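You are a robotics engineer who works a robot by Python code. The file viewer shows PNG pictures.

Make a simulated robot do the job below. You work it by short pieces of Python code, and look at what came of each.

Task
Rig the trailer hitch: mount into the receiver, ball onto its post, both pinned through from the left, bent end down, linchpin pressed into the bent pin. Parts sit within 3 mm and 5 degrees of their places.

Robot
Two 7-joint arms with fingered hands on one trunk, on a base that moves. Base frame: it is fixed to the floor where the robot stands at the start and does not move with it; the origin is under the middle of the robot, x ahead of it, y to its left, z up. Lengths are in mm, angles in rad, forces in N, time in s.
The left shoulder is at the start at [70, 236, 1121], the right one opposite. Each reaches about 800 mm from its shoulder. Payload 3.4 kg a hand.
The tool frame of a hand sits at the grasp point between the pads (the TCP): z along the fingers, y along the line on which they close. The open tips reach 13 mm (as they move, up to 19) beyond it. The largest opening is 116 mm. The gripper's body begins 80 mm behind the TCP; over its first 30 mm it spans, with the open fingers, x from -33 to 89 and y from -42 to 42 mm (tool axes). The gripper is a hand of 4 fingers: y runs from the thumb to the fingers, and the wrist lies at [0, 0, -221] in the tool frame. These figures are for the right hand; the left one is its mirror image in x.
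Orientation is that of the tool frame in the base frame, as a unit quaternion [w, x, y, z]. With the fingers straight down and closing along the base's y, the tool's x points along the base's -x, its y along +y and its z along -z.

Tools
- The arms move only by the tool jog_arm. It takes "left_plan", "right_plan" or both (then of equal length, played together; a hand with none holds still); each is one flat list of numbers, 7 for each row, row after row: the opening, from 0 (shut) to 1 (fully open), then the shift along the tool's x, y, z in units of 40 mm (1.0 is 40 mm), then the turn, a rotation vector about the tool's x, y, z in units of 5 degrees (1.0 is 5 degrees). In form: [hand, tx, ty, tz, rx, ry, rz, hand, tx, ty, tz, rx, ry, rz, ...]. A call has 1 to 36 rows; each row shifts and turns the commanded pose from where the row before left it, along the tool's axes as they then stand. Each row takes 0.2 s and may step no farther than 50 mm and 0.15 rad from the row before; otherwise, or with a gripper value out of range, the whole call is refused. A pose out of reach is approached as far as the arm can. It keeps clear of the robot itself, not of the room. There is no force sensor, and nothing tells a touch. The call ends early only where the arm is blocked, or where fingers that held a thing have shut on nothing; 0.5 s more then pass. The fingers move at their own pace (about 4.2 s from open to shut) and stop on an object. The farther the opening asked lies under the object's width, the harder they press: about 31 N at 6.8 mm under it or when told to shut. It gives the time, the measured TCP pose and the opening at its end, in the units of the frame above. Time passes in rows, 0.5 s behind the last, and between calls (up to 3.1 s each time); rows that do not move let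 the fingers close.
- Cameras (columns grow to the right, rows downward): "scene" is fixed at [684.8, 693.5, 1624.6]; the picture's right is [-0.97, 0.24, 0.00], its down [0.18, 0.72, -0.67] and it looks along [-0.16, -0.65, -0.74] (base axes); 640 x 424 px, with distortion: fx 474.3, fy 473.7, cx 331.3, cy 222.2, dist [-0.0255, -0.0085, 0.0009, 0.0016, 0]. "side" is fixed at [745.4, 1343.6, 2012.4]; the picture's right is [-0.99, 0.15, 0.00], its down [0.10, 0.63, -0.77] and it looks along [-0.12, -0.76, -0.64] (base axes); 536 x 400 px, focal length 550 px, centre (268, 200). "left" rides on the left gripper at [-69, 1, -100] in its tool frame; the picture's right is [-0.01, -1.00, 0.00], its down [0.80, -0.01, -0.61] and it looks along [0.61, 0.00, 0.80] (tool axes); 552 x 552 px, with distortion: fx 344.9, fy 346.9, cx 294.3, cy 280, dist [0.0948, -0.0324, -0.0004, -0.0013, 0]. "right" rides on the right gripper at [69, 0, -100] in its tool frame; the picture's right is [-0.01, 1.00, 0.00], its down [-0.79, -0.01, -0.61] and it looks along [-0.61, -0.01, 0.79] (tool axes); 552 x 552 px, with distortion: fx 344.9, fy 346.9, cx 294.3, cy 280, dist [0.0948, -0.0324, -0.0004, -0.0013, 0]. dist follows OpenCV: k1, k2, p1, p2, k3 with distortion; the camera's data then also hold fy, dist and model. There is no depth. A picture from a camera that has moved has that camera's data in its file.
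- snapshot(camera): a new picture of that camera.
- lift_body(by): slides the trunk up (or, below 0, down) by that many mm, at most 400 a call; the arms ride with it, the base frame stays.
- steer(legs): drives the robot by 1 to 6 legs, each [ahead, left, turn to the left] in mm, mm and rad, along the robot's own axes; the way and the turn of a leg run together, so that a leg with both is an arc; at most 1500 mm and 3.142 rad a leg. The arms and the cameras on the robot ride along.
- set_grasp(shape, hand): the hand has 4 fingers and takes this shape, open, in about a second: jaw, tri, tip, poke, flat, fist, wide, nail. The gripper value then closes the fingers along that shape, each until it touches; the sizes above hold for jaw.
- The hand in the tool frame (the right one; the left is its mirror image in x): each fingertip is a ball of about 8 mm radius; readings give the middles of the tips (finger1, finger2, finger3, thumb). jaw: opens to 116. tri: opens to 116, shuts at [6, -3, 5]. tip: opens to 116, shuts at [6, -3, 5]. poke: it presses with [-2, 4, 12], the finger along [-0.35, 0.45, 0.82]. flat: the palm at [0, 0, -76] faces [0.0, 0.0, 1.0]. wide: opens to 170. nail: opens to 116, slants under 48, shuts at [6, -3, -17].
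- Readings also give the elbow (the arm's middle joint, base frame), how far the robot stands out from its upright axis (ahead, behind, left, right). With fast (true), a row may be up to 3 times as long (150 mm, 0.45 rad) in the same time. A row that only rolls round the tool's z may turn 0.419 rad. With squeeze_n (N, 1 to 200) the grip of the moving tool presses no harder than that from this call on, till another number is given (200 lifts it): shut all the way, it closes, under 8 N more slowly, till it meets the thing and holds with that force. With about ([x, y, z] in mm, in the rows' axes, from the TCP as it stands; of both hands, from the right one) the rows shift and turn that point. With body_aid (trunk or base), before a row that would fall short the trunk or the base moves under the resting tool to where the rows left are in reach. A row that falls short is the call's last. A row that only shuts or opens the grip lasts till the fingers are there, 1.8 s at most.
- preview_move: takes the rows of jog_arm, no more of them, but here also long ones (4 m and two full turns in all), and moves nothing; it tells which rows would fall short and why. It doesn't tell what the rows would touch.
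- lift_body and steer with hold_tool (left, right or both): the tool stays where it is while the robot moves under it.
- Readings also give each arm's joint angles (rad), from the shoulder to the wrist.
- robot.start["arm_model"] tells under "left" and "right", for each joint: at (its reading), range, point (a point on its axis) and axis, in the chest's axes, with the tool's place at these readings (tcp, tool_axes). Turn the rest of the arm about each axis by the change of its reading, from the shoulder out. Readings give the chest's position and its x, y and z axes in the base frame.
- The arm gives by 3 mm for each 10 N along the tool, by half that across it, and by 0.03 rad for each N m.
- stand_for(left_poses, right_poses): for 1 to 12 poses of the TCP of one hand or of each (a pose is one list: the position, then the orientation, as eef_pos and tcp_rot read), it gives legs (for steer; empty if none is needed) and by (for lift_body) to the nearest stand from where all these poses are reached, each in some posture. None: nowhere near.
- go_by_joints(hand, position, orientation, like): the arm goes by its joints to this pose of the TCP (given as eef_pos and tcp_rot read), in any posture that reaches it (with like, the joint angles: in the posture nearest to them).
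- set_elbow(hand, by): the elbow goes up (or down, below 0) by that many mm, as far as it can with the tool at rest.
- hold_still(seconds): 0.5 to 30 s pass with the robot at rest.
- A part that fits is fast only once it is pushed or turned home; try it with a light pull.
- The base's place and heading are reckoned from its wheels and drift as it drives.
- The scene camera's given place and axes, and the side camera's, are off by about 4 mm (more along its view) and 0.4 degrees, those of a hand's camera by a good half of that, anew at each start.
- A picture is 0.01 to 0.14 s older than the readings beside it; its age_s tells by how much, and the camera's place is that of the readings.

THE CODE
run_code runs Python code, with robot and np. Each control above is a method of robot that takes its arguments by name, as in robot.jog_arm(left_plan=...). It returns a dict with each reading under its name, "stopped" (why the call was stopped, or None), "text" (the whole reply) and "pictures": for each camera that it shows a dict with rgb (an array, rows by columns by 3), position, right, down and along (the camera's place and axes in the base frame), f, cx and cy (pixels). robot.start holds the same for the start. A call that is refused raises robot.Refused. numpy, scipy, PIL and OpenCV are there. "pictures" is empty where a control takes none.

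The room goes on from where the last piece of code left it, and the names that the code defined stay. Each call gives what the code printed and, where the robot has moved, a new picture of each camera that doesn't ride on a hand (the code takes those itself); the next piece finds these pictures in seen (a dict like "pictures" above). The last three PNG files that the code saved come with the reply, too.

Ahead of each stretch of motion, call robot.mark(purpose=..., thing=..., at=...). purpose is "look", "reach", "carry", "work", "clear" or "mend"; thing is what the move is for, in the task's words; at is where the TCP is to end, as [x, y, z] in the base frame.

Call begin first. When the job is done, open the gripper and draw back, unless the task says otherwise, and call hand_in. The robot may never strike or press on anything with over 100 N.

Request:
begin()

```text
The code runs in /workdir/runs/start0.
time: 0.0
left_eef_pos: [524.5, 116.1, 1034.1]
left_tcp_rot: [0.0, 0.0, 1.0, -0.001]
left_gripper_width: 115.9
left_shape: jaw
left_fingertips: [[-19.3, 65.7, 5.1], [19.0, 66.4, 4.4], [18.6, -66.0, 4.8], [-19.2, -66.1, 4.3]]
left_joint angles: [1.613, 0.424, -1.197, 1.353, -1.621, 1.958, -0.644]
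left_elbow: [330.6, 323.4, 1142.0]
right_eef_pos: [462.6, -279.5, 1075.8]
right_tcp_rot: [-0.001, 0.0, 1.0, 0.001]
right_gripper_width: 115.8
right_shape: jaw
right_fingertips: [[18.5, 66.7, 5.0], [-18.7, 66.5, 5.1], [-19.3, -66.5, 5.9], [19.9, -65.2, 5.0]]
right_joint angles: [1.775, 0.965, -1.279, 1.669, -1.396, 2.011, 2.33]
right_elbow: [240.4, -446.7, 1166.4]
trunk travel left (down, up): [-628.0, 312.0]
robot x, y, heading: [0.7, -0.5, 0.002]
stands out: [621.0, 263.0, 399.0, 517.0]
chest position: [2.7, -1.7, 1122.2]
chest axes: [[1.0, 0.0, -0.0031], [0.0, 1.0, 0.0007], [0.0031, -0.0007, 1.0]]
at 0 s; pictures: scene, side
```

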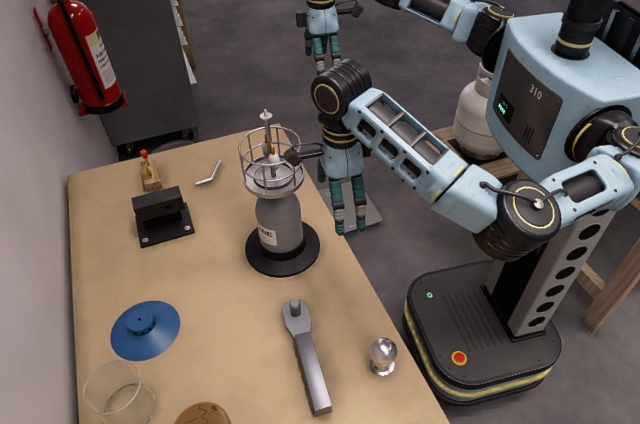

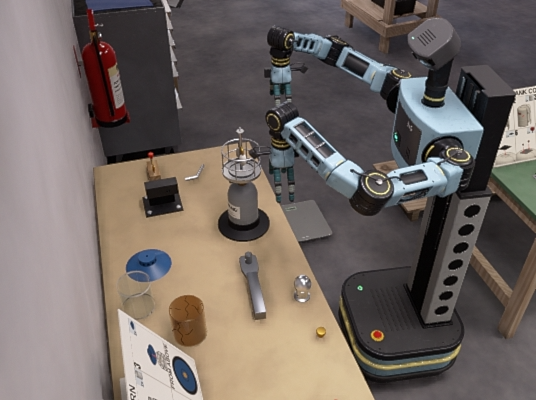

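```python
from PIL import Image
import cv2, json
print(robot.start.keys())
for k,v in robot.start.items():
    if k not in('pictures','text'): print(k,v)
P=robot.start['pictures']
for c in P: print(c,{k:v for k,v in P[c].items() if k!='rgb'})
def crop(pic,x0,y0,x1,y1,s,name):
    im=pic['rgb'] if isinstance(pic,dict) else pic
    c=cv2.resize(np.ascontiguousarray(im[y0:y1,x0:x1]),None,fx=s,fy=s,interpolation=cv2.INTER_CUBIC)
    Image.fromarray(c).save(name)
crop(P['scene'],110,130,250,270,7,'a.png')
crop(P['scene'],260,280,420,424,6,'b.png')
crop(P['side'],120,130,340,340,5,'c.png')
```

```text
dict_keys(['stopped', 'text', 'time', 'left_eef_pos', 'left_tcp_rot', 'left_gripper_width', 'left_shape', 'left_fingertips', 'left_joint angles', 'left_elbow', 'right_eef_pos', 'right_tcp_rot', 'right_gripper_width', 'right_shape', 'right_fingertips', 'right_joint angles', 'right_elbow', 'trunk travel left (down, up)', 'robot x, y, heading', 'stands out', 'chest position', 'chest axes', 'pictures', 'arm_model'])
stopped None
time 0.0
left_eef_pos [524.5, 116.1, 1034.1]
left_tcp_rot [0.0, 0.0, 1.0, -0.001]
left_gripper_width 115.9
left_shape jaw
left_fingertips [[-19.3, 65.7, 5.1], [19.0, 66.4, 4.4], [18.6, -66.0, 4.8], [-19.2, -66.1, 4.3]]
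left_joint angles [1.613, 0.424, -1.197, 1.353, -1.621, 1.958, -0.644]
left_elbow [330.6, 323.4, 1142.0]
right_eef_pos [462.6, -279.5, 1075.8]
right_tcp_rot [-0.001, 0.0, 1.0, 0.001]
right_gripper_width 115.8
right_shape jaw
right_fingertips [[18.5, 66.7, 5.0], [-18.7, 66.5, 5.1], [-19.3, -66.5, 5.9], [19.9, -65.2, 5.0]]
right_joint angles [1.775, 0.965, -1.279, 1.669, -1.396, 2.011, 2.33]
right_elbow [240.4, -446.7, 1166.4]
trunk travel left (down, up) [-628.0, 312.0]
robot x, y, heading [0.7, -0.5, 0.002]
stands out [621.0, 263.0, 399.0, 517.0]
chest position [2.7, -1.7, 1122.2]
chest axes [[1.0, 0.0, -0.0031], [0.0, 1.0, 0.0007], [0.0031, -0.0007, 1.0]]
arm_model {'left': {'at': [1.61251, 0.42429, -1.19764, 1.35333, -1.62141, 1.95878, -0.64472], 'range': [[-1.15192, 2.96706], [-0.40143, 2.56563], [-2.56563, 2.56563], [0.03491, 2.51327], [-2.86234, 2.86234], [-2.00713, 2.00713], [-3.00197, 3.00197]], 'point': [[66.5, 169.9, 0.2], [66.5, 236.8, 0.1], [141.2, 270.6, 3.5], [326.0, 325.1, 22.2], [403.1, 270.1, 58.0], [517.5, 117.4, 136.8], [517.8, 117.4, 81.8]], 'axis': [[0.0, -1.0, 0.0007], [-0.0448, 0.0007, 0.999], [-0.9104, -0.4117, -0.0406], [0.1917, -0.3329, -0.9233], [-0.5543, 0.7396, -0.3818], [0.7992, 0.6011, 0.0039], [-0.0053, 0.0005, 1.0]], 'slides': [False, False, False, False, False, False, False], 'tcp': [518.6, 117.3, -84.6], 'tool_axes': [[-1.0, 0.0, -0.0053], [0.0, 1.0, -0.0005], [0.0053, -0.0005, -1.0]]}, 'right': {'at': [1.77587, 0.96569, -1.27985, 1.66906, -1.39626, 2.01132, 2.33036], 'range': [[-1.15192, 2.96706], [-0.40143, 2.56563], [-2.56563, 2.56563], [0.03491, 2.51327], [-2.86234, 2.86234], [-2.00713, 2.00713], [-3.00197, 3.00197]], 'point': [[66.5, -168.4, 0.4], [66.5, -235.3, 0.5], [112.1, -302.8, 10.1], [239.1, -444.6, 45.5], [320.5, -406.1, 91.8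], [455.4, -277.4, 180.4], [455.6, -277.5, 125.4]], 'axis': [[0.0, -1.0, 0.0007], [0.2067, -0.0006, -0.9784], [0.5565, -0.8224, 0.1181], [-0.4288, -0.1625, 0.8887], [0.6537, 0.6232, 0.4294], [-0.6886, 0.7252, -0.0042], [0.0053, -0.0008, -1.0]], 'slides': [False, False, False, False, False, False, False], 'tcp': [456.5, -277.6, -41.0], 'tool_axes': [[-1.0, 0.0001, -0.0053], [0.0001, 1.0, -0.0008], [0.0053, -0.0008, -1.0]]}}
scene {'position': array([ 684.8,  693.5, 1624.6]), 'right': array([-0.9698,  0.2439,  0.    ]), 'down': array([ 0.1802,  0.7165, -0.6739]), 'along': array([-0.1644, -0.6536, -0.7388]), 'f': 474.3, 'cx': 331.3, 'cy': 222.2, 'fy': 473.7, 'dist': array([-0.0255, -0.0085,  0.0009,  0.0016,  0.    ]), 'model': 'radial', 'age_s': 0.029}
right {'position': array([ 393.2, -279.6, 1175.5]), 'right': array([9.3e-03, 1.0e+00, 1.0e-04]), 'down': array([ 0.7949, -0.0075,  0.6066]), 'along': array([ 0.6066, -0.0055, -0.795 ]), 'f': 344.9, 'cx': 294.3, 'cy': 280.0, 'fy': 346.9, 'dist': array([ 0.0948, -0.0324, -0.0004, -0.0013,  0.    ]), 'model': 'radial', 'age_s': 0.027}
left {'position': array([ 593.5,  117.6, 1132.9]), 'right': array([ 0.0093, -1.    , -0.0025]), 'down': array([-0.7946, -0.0089,  0.6072]), 'along': array([-0.6072, -0.0036, -0.7946]), 'f': 344.9, 'cx': 294.3, 'cy': 280.0, 'fy': 346.9, 'dist': array([ 0.0948, -0.0324, -0.0004, -0.0013,  0.    ]), 'model': 'radial', 'age_s': 0.043}
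side {'position': array([ 745.4, 1343.6, 2012.4]), 'right': array([-0.9886,  0.1502,  0.    ]), 'down': array([ 0.0958,  0.6306, -0.7701]), 'along': array([-0.1157, -0.7614, -0.6379]), 'f': 549.5, 'cx': 268.0, 'cy': 200.0, 'age_s': 0.027}
at 0 s; pictures: a.png, b.png, c.png
```

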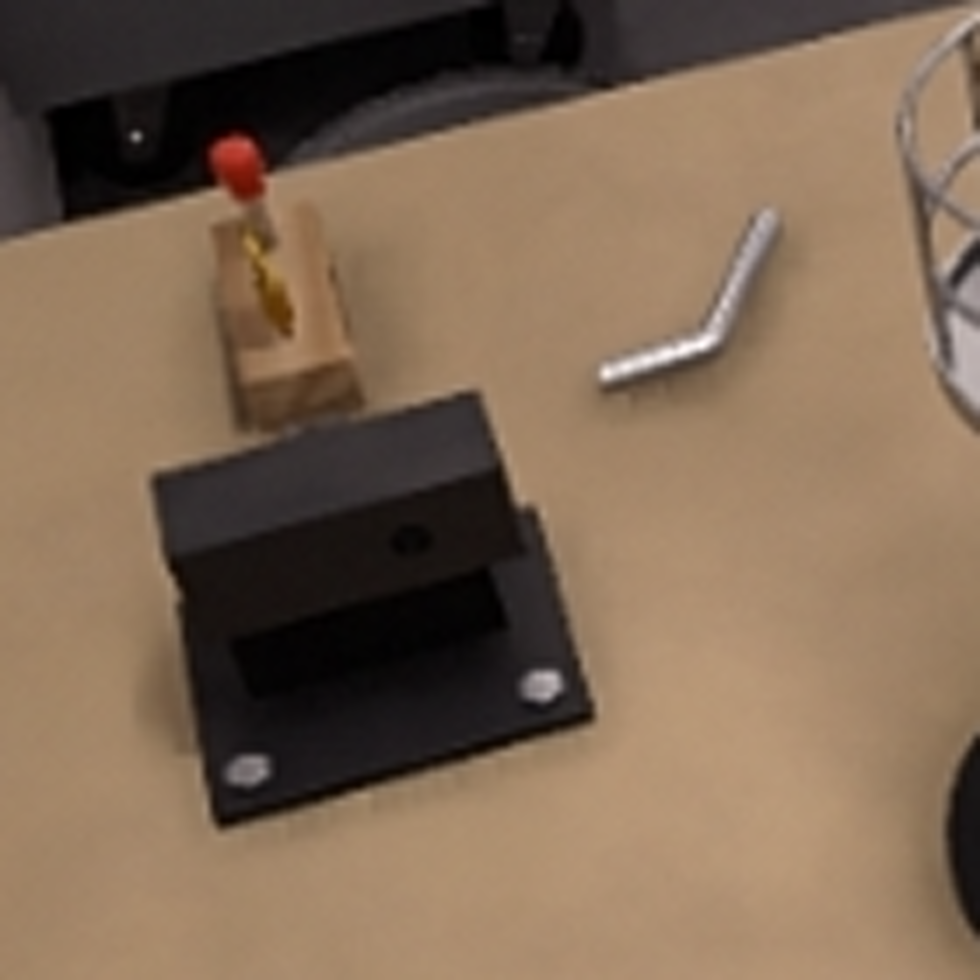

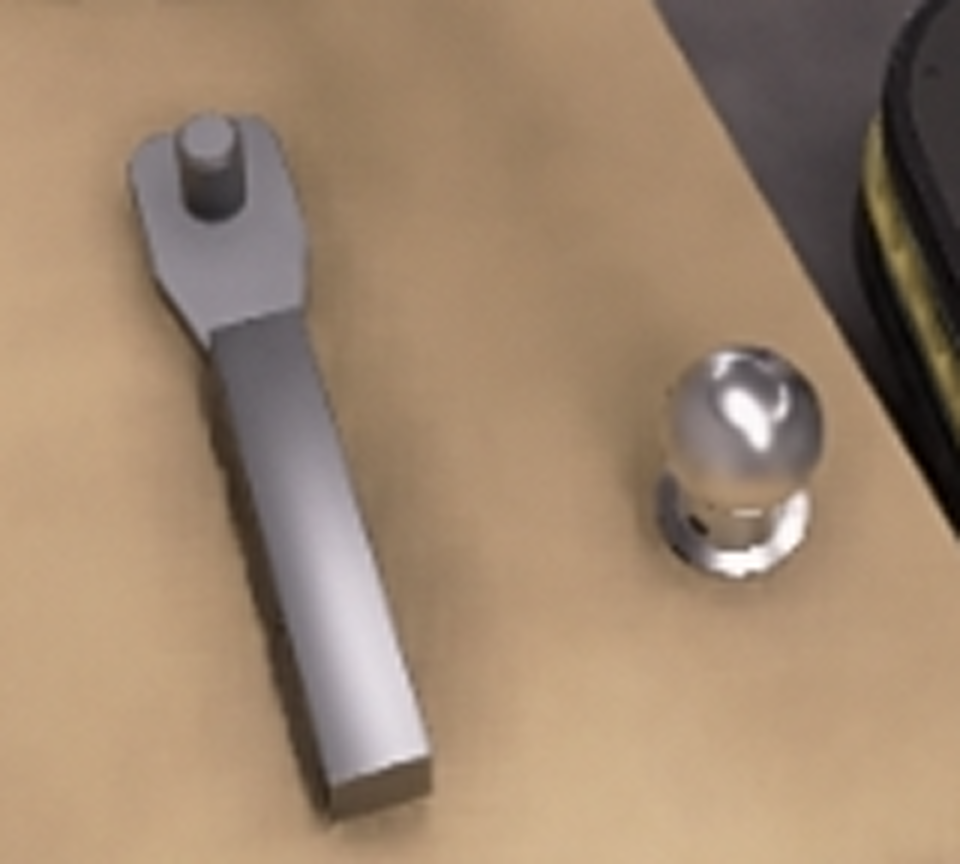

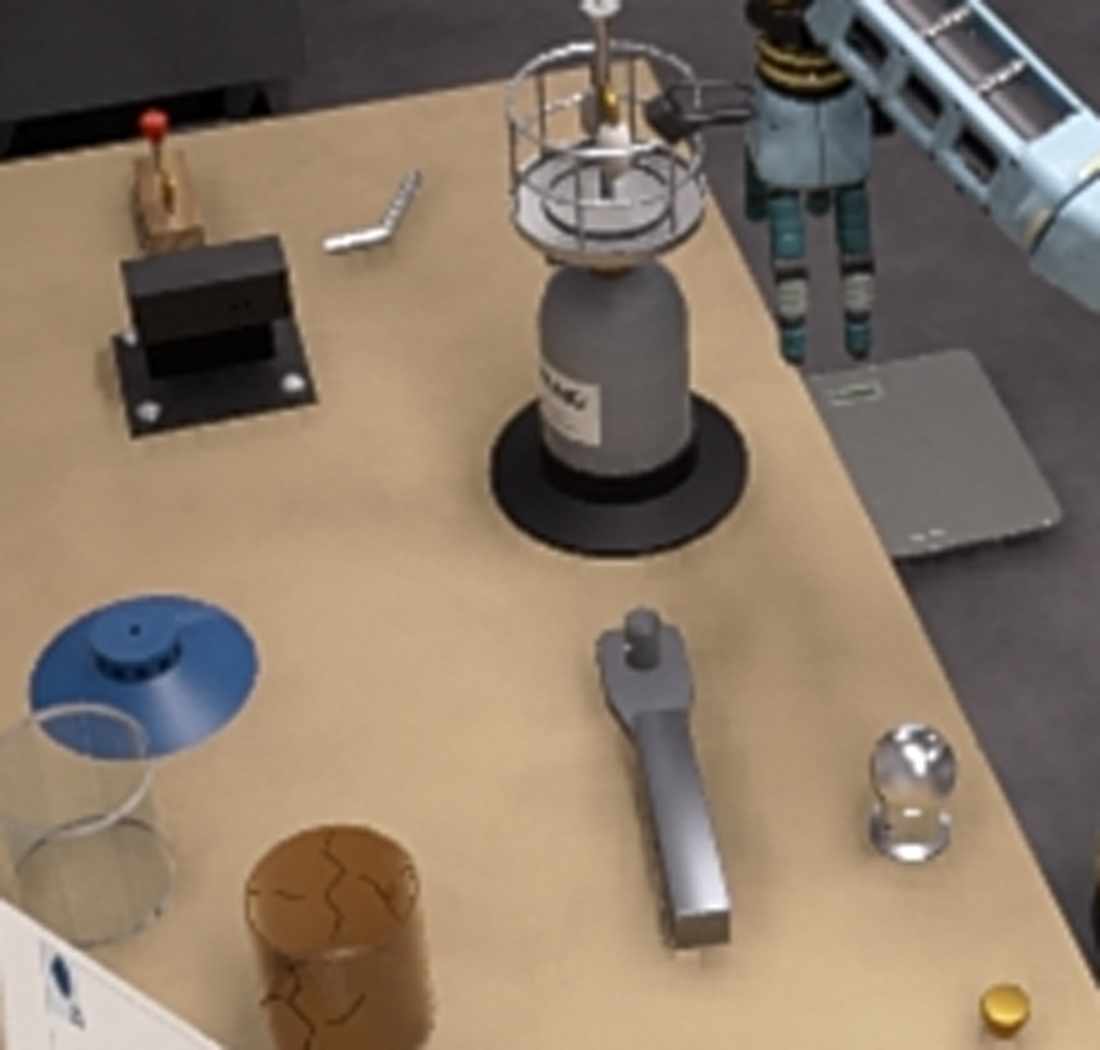

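```python
def cam_R(p):
    R=np.stack([p['right'],p['down'],p['along']],1).astype(float)
    u,s,vt=np.linalg.svd(R); return u@vt
def Kof(p): return np.array([[p['f'],0,p['cx']],[0,p.get('fy',p['f']),p['cy']],[0,0,1.]])
def Dof(p): return np.array(p.get('dist',np.zeros(5)),float)
def ray(p,u,v):
    x=cv2.undistortPoints(np.array([[[u,v]]],float),Kof(p),Dof(p))[0,0]
    d=cam_R(p)@np.array([x[0],x[1],1]); return np.array(p['position'],float),d/np.linalg.norm(d)
def proj(p,X):
    X=np.atleast_2d(np.array(X,float)); Xc=(X-p['position'])@cam_R(p)
    return cv2.projectPoints(Xc,np.zeros(3),np.zeros(3),Kof(p),Dof(p))[0][:,0]
def tri(obs):
    A=np.zeros((3,3));b=np.zeros(3);rs=[ray(*o) for o in obs]
    for o,d in rs:
        M=np.eye(3)-np.outer(d,d);A+=M;b+=M@o
    X=np.linalg.solve(A,b)
    return X.round(1),[round(float(np.linalg.norm(np.cross(X-o,d))),1) for o,d in rs]
def onz(p,u,v,z):
    o,d=ray(p,u,v); return (o+d*(z-o[2])/d[2]).round(1)
def un(x0,y0,s): return lambda u,v:(x0+(u+.5)/s-.5,y0+(v+.5)/s-.5)
A=un(110,130,7);B=un(260,280,6);C=un(120,130,5)
S0=P['scene'];D0=P['side']
for n,a,c in [('bolt1',A(248,770),C(149,410)),('bolt2',A(541,685),C(293,382)),('plate c1',A(219,826),C(133,436)),('plate c2',A(594,716),C(316,402)),
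 ('top far right',A(477,391),C(280,235)),('top far left',A(153,477),C(122,262)),('red',A(237,163),C(153,124)),('pin end1',A(602,377),C(326,245)),('pin end 2',A(771,212),C(417,176)),('bend',A(711,343),C(386,235)),
 ('post top',B(208,137),C(642,625)),('shank end top l',B(331,785),C(676,915)),('shank end top r',B(430,754),C(729,910)),('shank bottom r',B(432,794),C(728,943)),('ball',B(745,423),C(913,768))]:
    print(n,tri([(S0,*a),(D0,*c)]))
crop(P['right'],0,0,552,552,2,'a.png');crop(P['left'],0,0,552,552,2,'b.png');crop(D0,0,0,536,400,2.5,'c.png')
```

```text
bolt1 (array([922.8, -63.4, 829.8]), [3.7, 3.7])
bolt2 (array([827.9, -63.6, 842.8]), [2.9, 2.9])
plate c1 (array([934.6, -52. , 818.6]), [3.5, 3.5])
plate c2 (array([814.8, -62.5, 825. ]), [2.6, 2.6])
top far right (array([ 826.6, -112.1,  926.8]), [3.1, 3.1])
top far left (array([ 930.4, -120.8,  908.2]), [4.4, 4.4])
red (array([ 914.9, -303.6,  887.6]), [6.5, 6.5])
pin end1 (array([ 800. , -191.6,  855.1]), [3.9, 3.9])
pin end 2 (array([ 734.1, -244. ,  870.5]), [2.4, 2.4])
bend (array([ 759.7, -185.1,  865.8]), [1.8, 1.8])
post top (array([630.5, 183.9, 836. ]), [0.7, 0.7])
shank end top l (array([638. , 394.6, 824.7]), [0.5, 0.5])
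shank end top r (array([608.3, 390.3, 818.2]), [0.5, 0.5])
shank bottom r (array([608.6, 391.9, 791.8]), [0.0, 0.0])
ball (array([494.1, 325.3, 841.8]), [1.2, 1.2])
at 0 s; pictures: a.png, b.png, c.png
```

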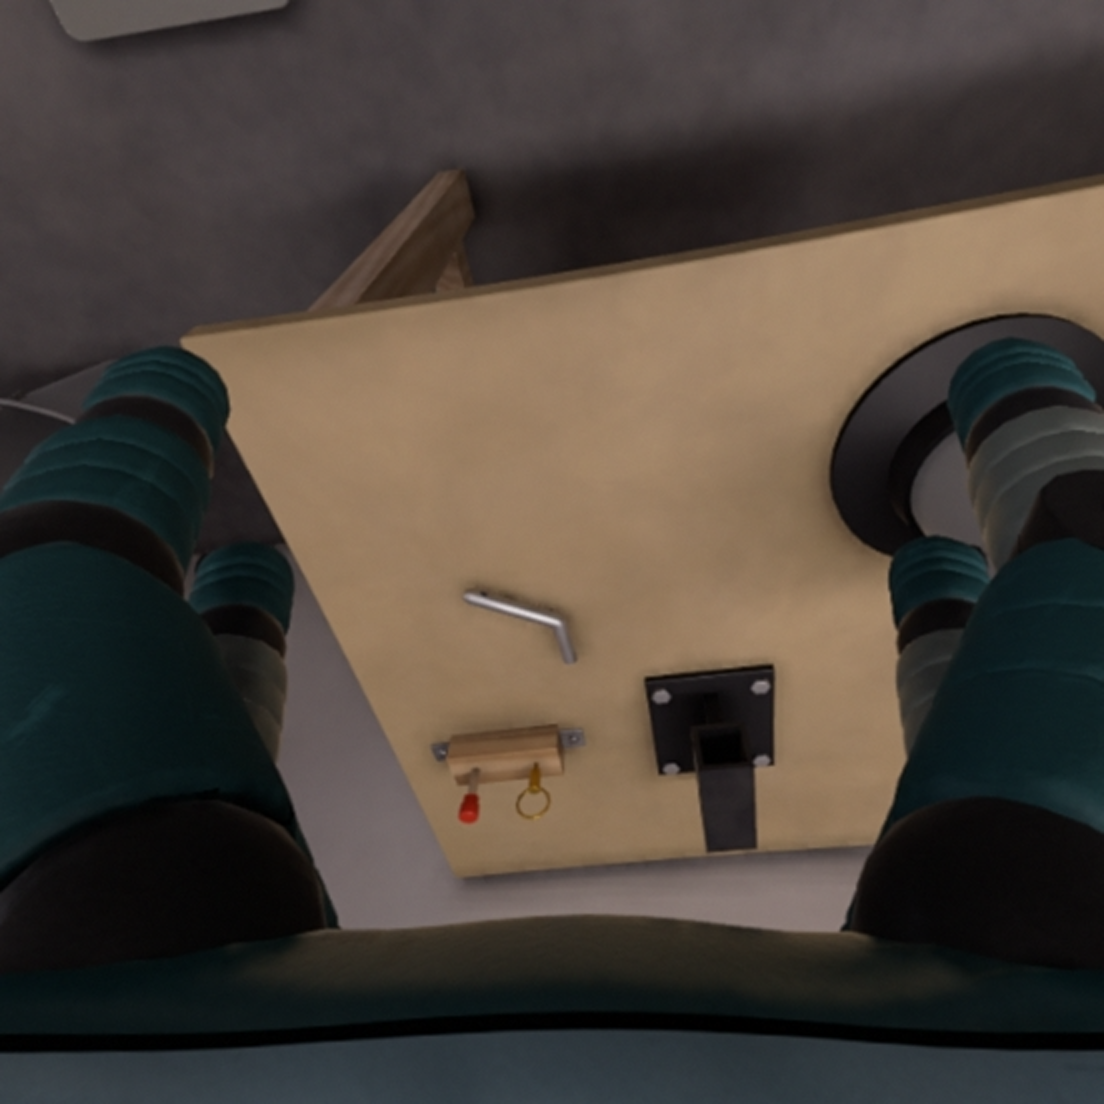

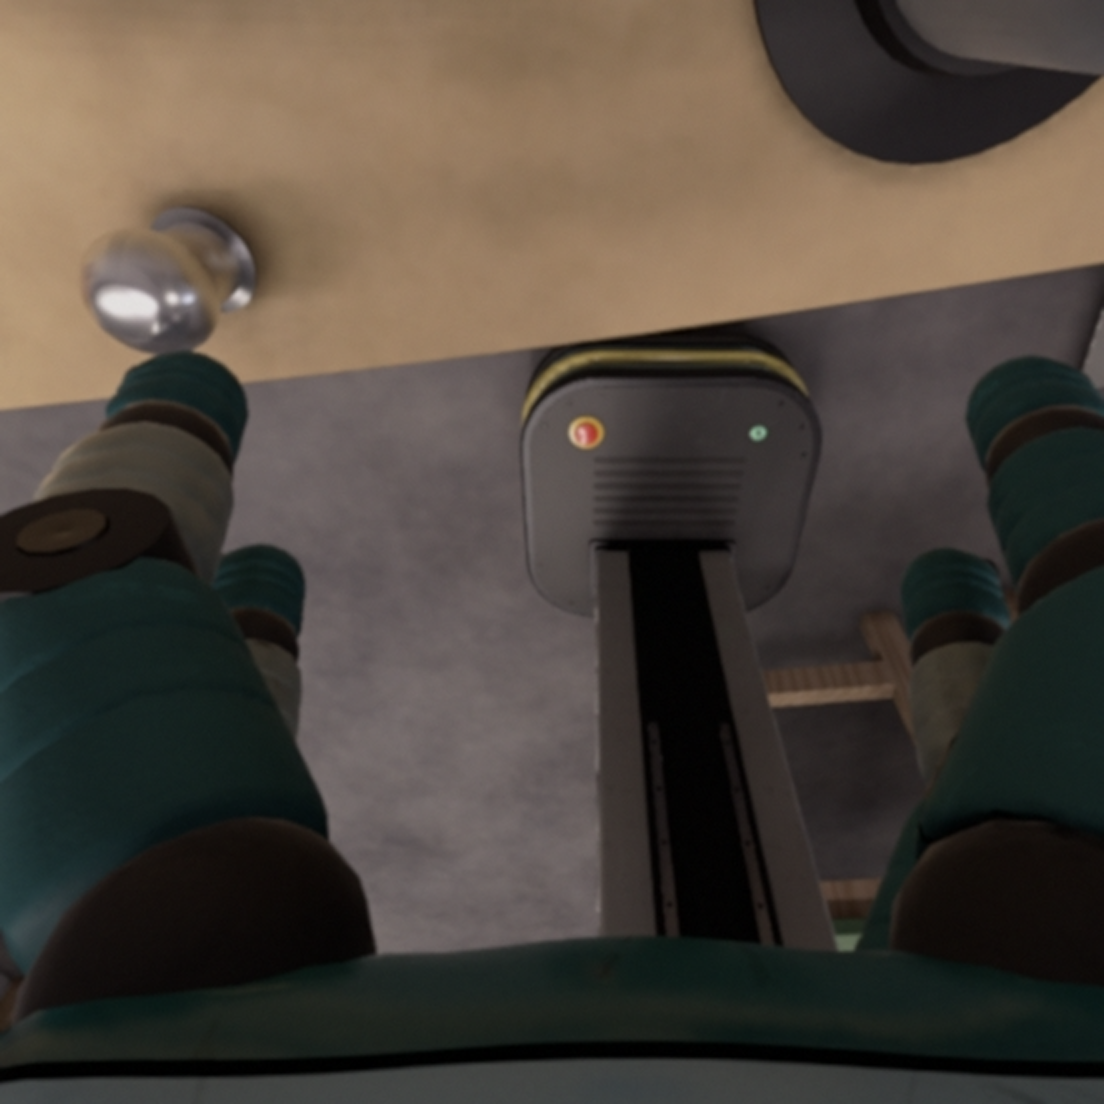

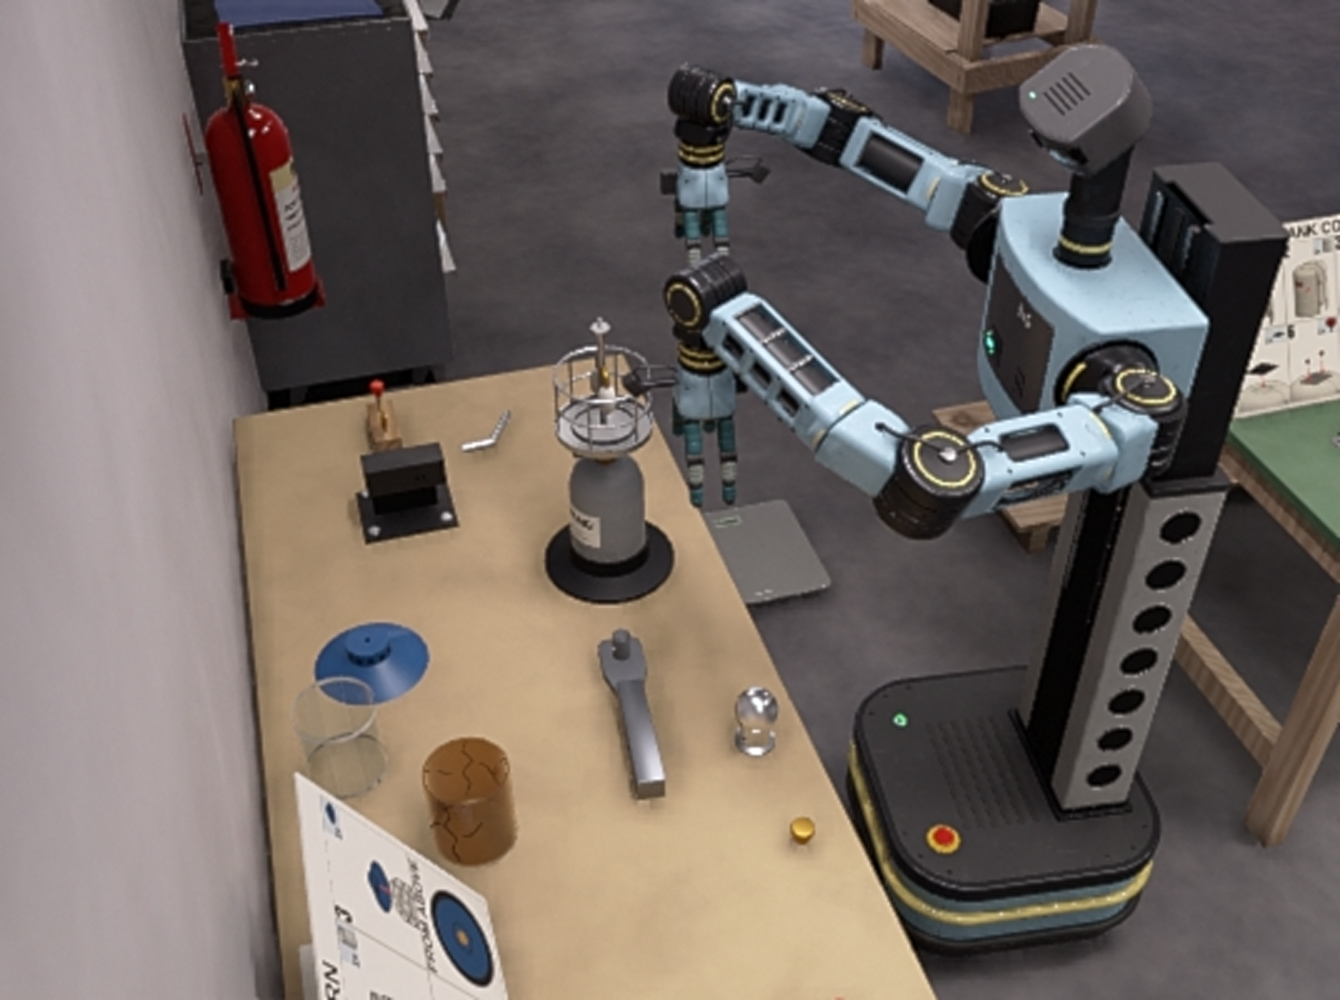

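```python
import time
def snap(cam,n=4):
    ims=[];
    for i in range(n):
        r=robot.snapshot(camera=cam); p=r['pictures'][cam]; ims.append(p['rgb'].astype(np.float32))
    q=dict(p); q['f32']=np.mean(ims,0); q['rgb']=q['f32'].round().astype(np.uint8); q['noise']=float(np.std(ims[0]-ims[-1])); q['r']={k:v for k,v in r.items() if k!='pictures'}
    return q
t=time.time()
R0=snap('right');print(time.time()-t,R0['noise'],R0['r'])
def crop(pic,x0,y0,x1,y1,s,name=None,gamma=1.0,pts=None,lines=None):
    im=pic.get('f32',pic['rgb']) if isinstance(pic,dict) else pic
    im=im.astype(np.float32)
    M=np.array([[s,0,-(x0-.5)*s-.5],[0,s,-(y0-.5)*s-.5]])
    c=cv2.warpAffine(im,M,(int((x1-x0)*s),int((y1-y0)*s)),flags=cv2.INTER_CUBIC)
    c=(255*(np.clip(c,0,255)/255)**gamma).astype(np.uint8)
    f=lambda uv:(uv@M[:,:2].T+M[:,2])
    if pts is not None:
        for uv in f(proj(pic,pts)): cv2.circle(c,(int(uv[0]*16),int(uv[1]*16)),40,(0,255,0),-1,cv2.LINE_AA,4)
    if lines is not None:
        for L in lines:
            uv=f(proj(pic,L)); cv2.polylines(c,[(np.clip(uv,-1e4,1e4)*16).astype(np.int32)],False,(0,255,0),1,cv2.LINE_AA,4)
    if name: Image.fromarray(c).save(name)
    return c
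crop(R0,300,320,410,440,9,'a.png',0.55)
crop(R0,200,280,310,420,8,'b.png',0.9)
```

```text
3.072516918182373 2.112104654312134 {'stopped': None, 'text': 'taken', 'taken': ''}
at 0 s; pictures: a.png, b.png
```

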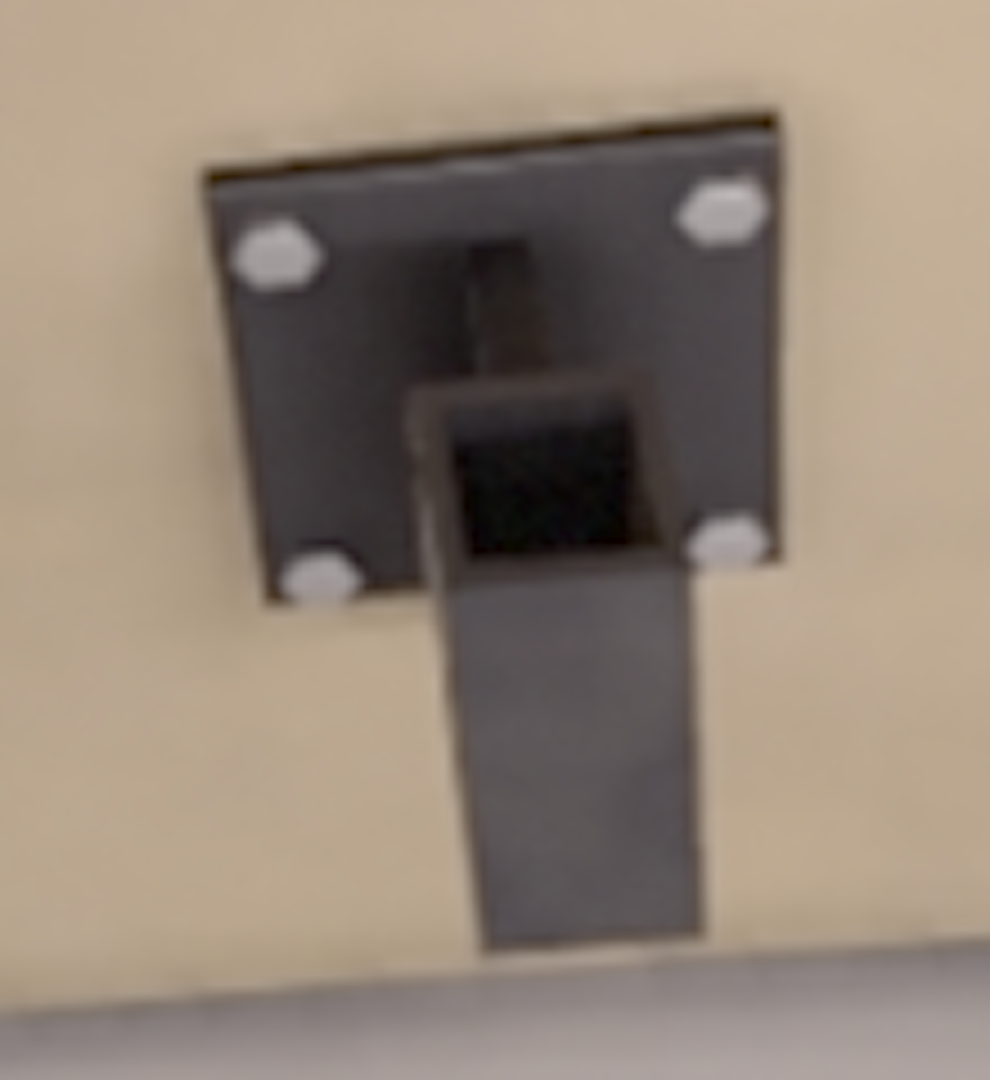

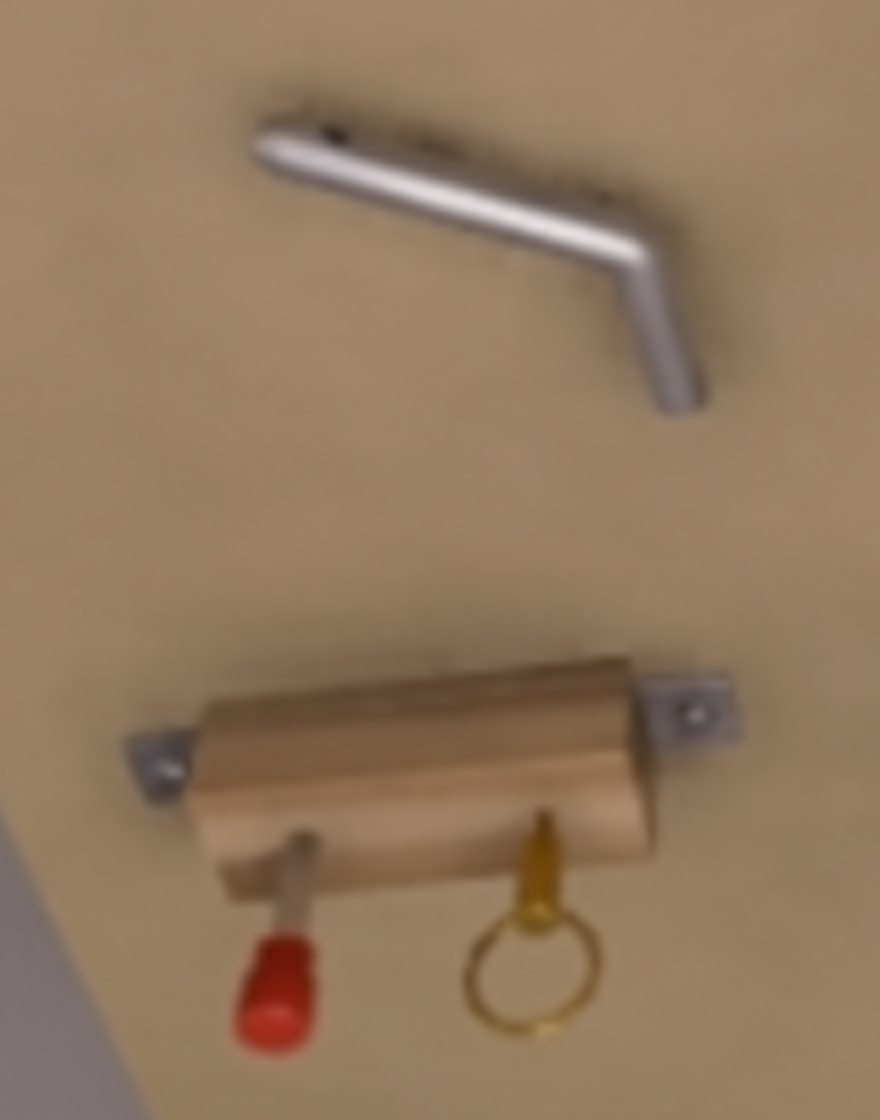

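```python
S0=snap('scene',6);D0=snap('side',6);L0=snap('left',4)
Ra=un(300,320,9);Rb=un(200,280,8);L2=un(0,0,2)
obs={'bolt1':dict(S=A(248,770),D=C(149,410),R=Ra(727,544)),'bolt2':dict(S=A(541,685),D=C(293,382),R=Ra(723,212)),
'plate near left bottom':dict(S=A(594,718),D=C(316,403),R=Ra(778,111)),
'top near right':dict(S=A(477,391),D=C(280,235),R=Ra(438,588)),
'top far right':dict(S=A(153,477),D=C(122,262),R=Ra(481,954)),
'top far left':dict(S=A(168,559),R=Ra(706,937)),
'top near left':dict(S=A(502,470),R=Ra(690,568)),
'red':dict(S=A(237,163),D=C(153,124),R=Rb(276,1005)),
'pin end1':dict(S=A(602,379),D=C(326,246),R=Rb(682,403)),
'pin end2':dict(S=A(772,212),D=C(417,176),R=Rb(256,142)),
'bend':dict(S=A(711,345),D=C(386,235),R=Rb(637,246)),
'ball':dict(S=B(745,423),D=C(913,768),L=L2(150,289)),
}
cams=dict(S=S0,D=D0,R=R0,L=L0)
for n,o in obs.items():
    print(n,tri([(cams[k],*v) for k,v in o.items()]),tri([(cams[k],*v) for k,v in o.items() if k!='D']))
crop(S0,110,130,250,270,7,'a.png',0.55)
crop(S0,260,280,420,424,7,'b.png',0.7)
crop(L0,20,80,150,200,8,'c.png',0.8)
```

```text
bolt1 (array([ 935.4, -123.8,  772.9]), [7.7, 7.6, 1.2]) (array([ 939.8, -122. ,  766.4]), [1.9, 1.9])
bolt2 (array([ 836.4, -138.2,  773.3]), [7.6, 7.7, 1.3]) (array([ 840.2, -136.3,  766.5]), [1.5, 1.5])
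plate near left bottom (array([ 821.5, -127.9,  761.9]), [6.7, 6.9, 1.3]) (array([ 824.6, -126. ,  755.8]), [1.3, 1.3])
top near right (array([ 836.6, -201.8,  854.7]), [7.3, 7.2, 0.8]) (array([ 841.1, -200.6,  848.9]), [1.9, 1.9])
top far right (array([ 943.8, -185.3,  855.8]), [7.6, 7.3, 0.9]) (array([ 948.3, -184. ,  850.2]), [2.4, 2.4])
top far left (array([ 942.1, -142.8,  850.4]), [2.3, 2.3]) (array([ 942.1, -142.8,  850.4]), [2.3, 2.3])
top near left (array([ 834.3, -159. ,  849.3]), [2.3, 2.3]) (array([ 834.3, -159. ,  849.3]), [2.3, 2.3])
red (array([ 928.6, -387.9,  827.4]), [8.4, 8.6, 0.9]) (array([ 933. , -388. ,  820.5]), [2.8, 2.8])
pin end1 (array([ 808.6, -298.5,  767.8]), [8.1, 7.7, 0.8]) (array([ 812.4, -298.2,  760.4]), [2.7, 2.7])
pin end2 (array([ 736.7, -378.7,  768. ]), [6.6, 6.3, 0.6]) (array([ 739.9, -379.6,  761.2]), [2.1, 2.1])
bend (array([ 765.2, -306.5,  767.6]), [7.7, 7.4, 0.8]) (array([ 769.7, -306.7,  759.8]), [1.7, 1.7])
ball (array([490.7, 308.8, 816.2]), [4.7, 5.3, 5.0]) (array([490.7, 311. , 809.7]), [3.1, 3.1])
at 0 s; pictures: a.png, b.png, c.png
```

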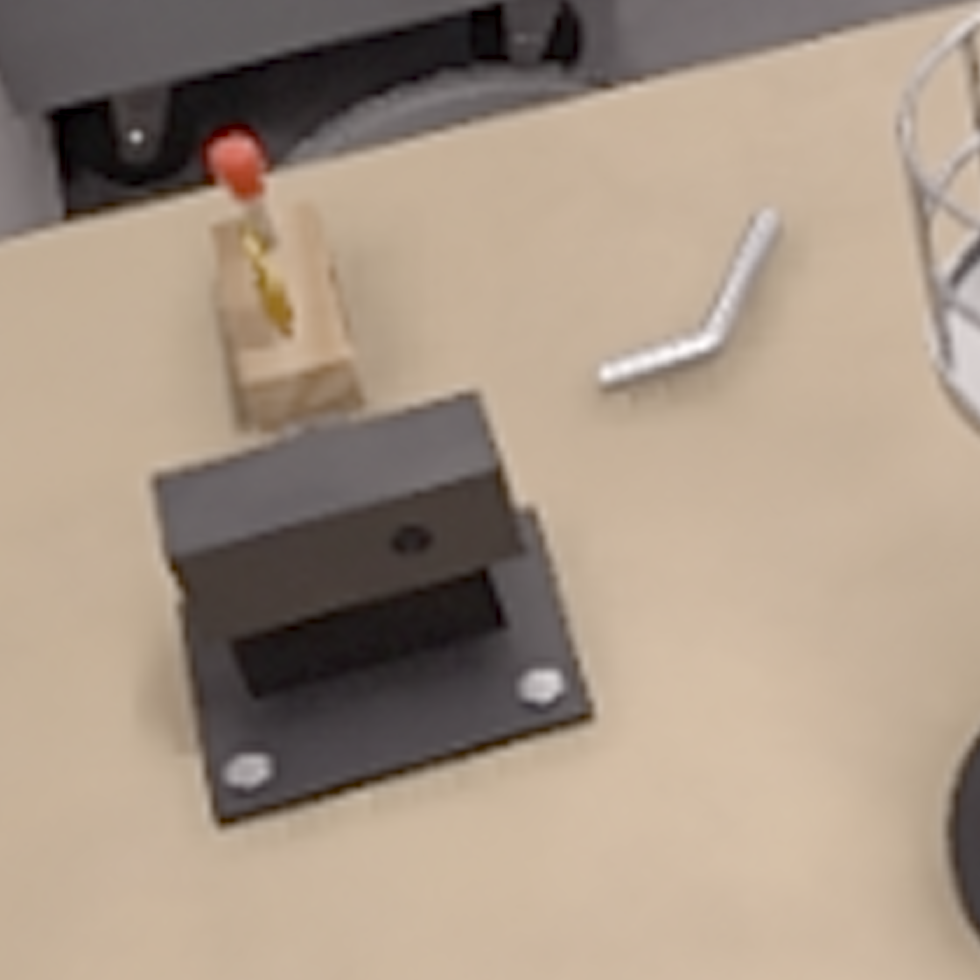

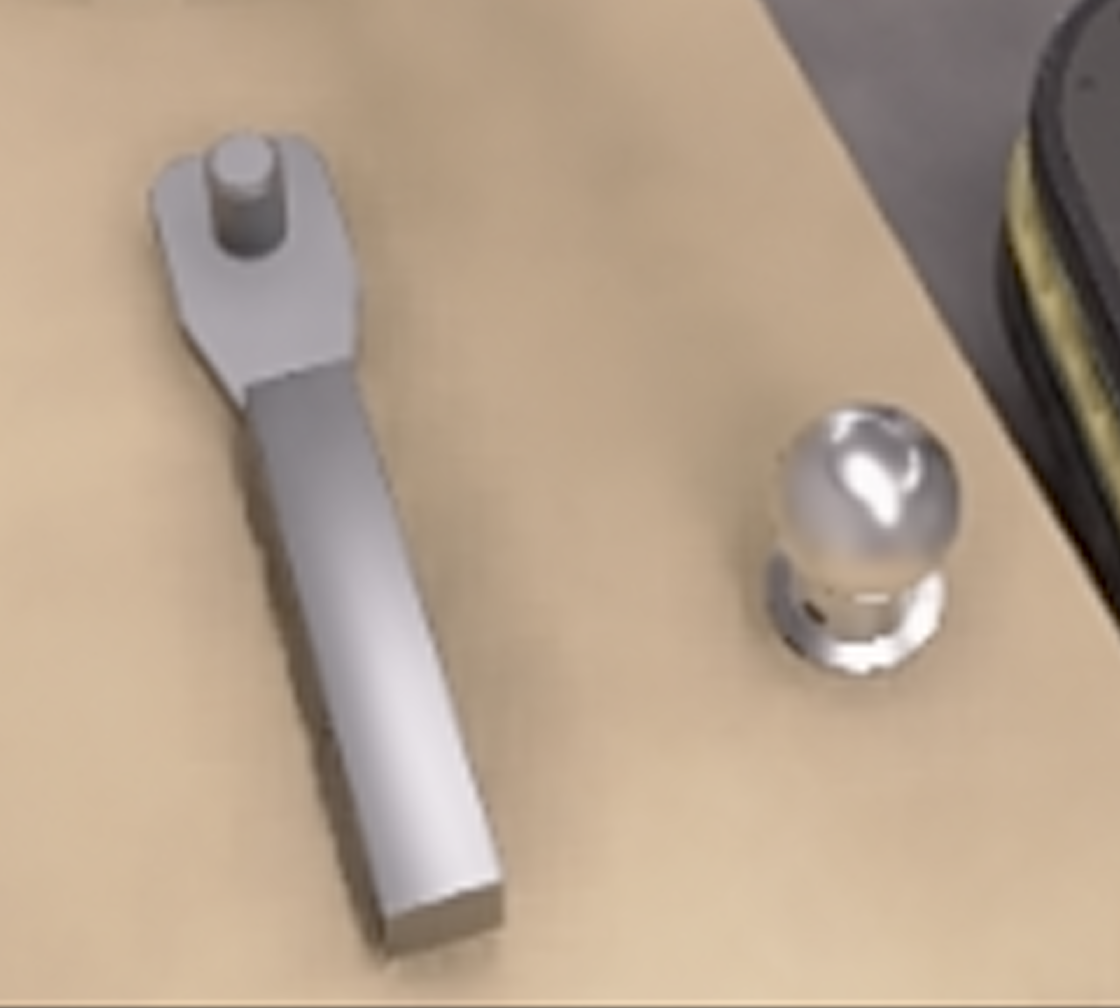

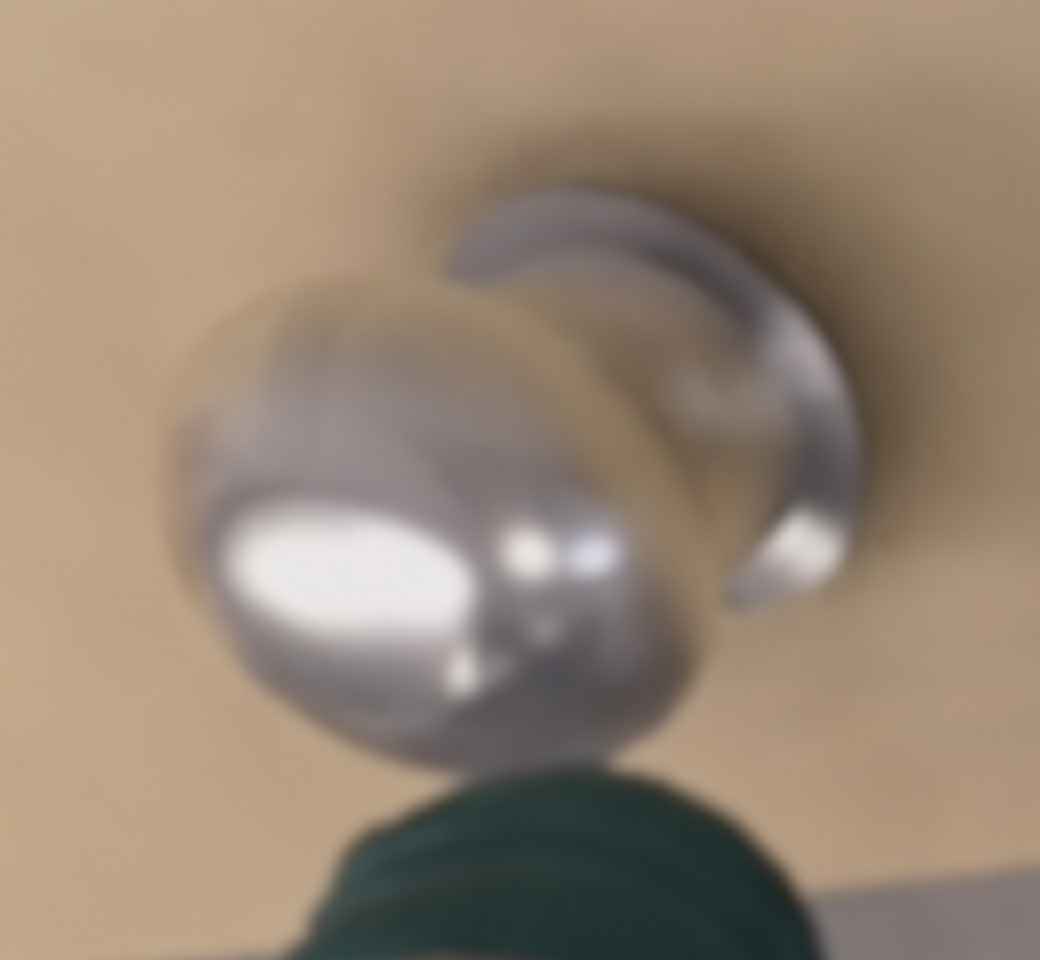

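```python
zt=755
B7=un(260,280,7)
for n,uv,z in [('post top',B7(244,162),zt+45),('post base',B7(252,228),zt+12),('end tl',B7(385,915),zt+32),('end tr',B7(502,881),zt+32),('end br',B7(504,925),zt),('end bl',B7(388,958),zt),('sh tl',B7(246,387),zt+32),('sh tr',B7(350,359),zt+32),
 ('ball base',B7(857,597),zt+4),('lantern base',(282,250),zt+5),('table c1',(69,176),zt),('table c2',(280,123),zt),('table e',(451,423),zt),('blue',(145,331),zt),('glass',(128,405),zt)]:
    print(n,onz(S0,*uv,z))
print(onz(R0,91,171,zt),onz(R0,230,439,zt),onz(R0,550,93,zt),onz(L0,0,205,zt),onz(L0,551,131,zt))
print('lantern top',tri([(S0,266,114),(D0,240,130)]))
for z in (1000,1050,1100,1150): print(onz(S0,266,110,z),onz(S0,270,146,z))
def topview(p,z,x0,x1,y0,y1,s,name=None,gamma=1):
    # x up the picture, y to the left
    xs=np.arange(x1,x0,-1/s);ys=np.arange(y1,y0,-1/s)
    Y,X=np.meshgrid(ys,xs);W=np.stack([X,Y,np.full_like(X,z)],-1).reshape(-1,3)
    uv=projf(p,W).reshape(len(xs),len(ys),2).astype(np.float32)
    im=cv2.remap(p.get('f32',p['rgb']).astype(np.float32),uv[...,0],uv[...,1],cv2.INTER_CUBIC)
    im=(255*(np.clip(im,0,255)/255)**gamma).astype(np.uint8)
    if name: Image.fromarray(im).save(name)
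    return im
def projf(p,X):
    X=np.atleast_2d(np.array(X,float));Xc=(X-p['position'])@cam_R(p);x=Xc[:,0]/Xc[:,2];y=Xc[:,1]/Xc[:,2]
    k1,k2,p1,p2,k3=Dof(p);r2=x*x+y*y;rr=np.minimum(r2,2.5);c=1+k1*rr+k2*rr*rr
    xd=x*c+2*p1*x*y+p2*(r2+2*x*x);yd=y*c+p1*(r2+2*y*y)+2*p2*x*y
    return np.stack([p['f']*xd+p['cx'],p.get('fy',p['f'])*yd+p['cy']],1)
proj=projf
im=topview(S0,zt,300,1200,-700,600,1)
for x in range(300,1201,100): cv2.line(im,(0,1200-x),(1300,1200-x),(0,255,0),1);cv2.putText(im,str(x),(2,1200-x-3),0,.5,(255,255,255))
for y in range(-700,601,100): cv2.line(im,(600-y,0),(600-y,900),(0,255,0),1);cv2.putText(im,str(y),(600-y+2,12),0,.5,(255,255,255))
Image.fromarray(im).save('a.png')
crop(S0,220,90,350,290,6,'b.png',0.8)
```

```text
post top [628.5 161.4 800. ]
post base [628.5 163.4 767. ]
end tl [636.6 380.2 787. ]
end tr [605.9 378.9 787. ]
end br [605.2 378.2 755. ]
end bl [636.4 379.2 755. ]
sh tl [641.5 226.1 787. ]
sh tr [611.3 224.5 787. ]
ball base [488.4 315.5 759. ]
lantern base [626.  -13.9 760. ]
table c1 [1151.4 -420.4  755. ]
table c2 [ 543.6 -515.5  755. ]
table e [402.3 450.5 755. ]
blue [938.6 125.2 755. ]
glass [968.2 276.5 755. ]
[ 547.9 -525.3  755. ] [1167.4 -433.5  755. ] [471.6 -11.8 755. ] [407.4 450.5 755. ] [ 494.1 -139.6  755. ]
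lantern top (array([ 642.7,  206.7, 1290.2]), [1.1, 1.1])
[ 605.8 -232.1 1000. ] [ 617.6 -100.1 1000. ]
[ 612.1 -158.  1050. ] [ 623.   -36.6 1050. ]
[ 618.5  -83.9 1100. ] [ 628.4   27.  1100. ]
[ 624.8   -9.8 1150. ] [ 633.7   90.5 1150. ]
at 0 s; pictures: a.png, b.png
```

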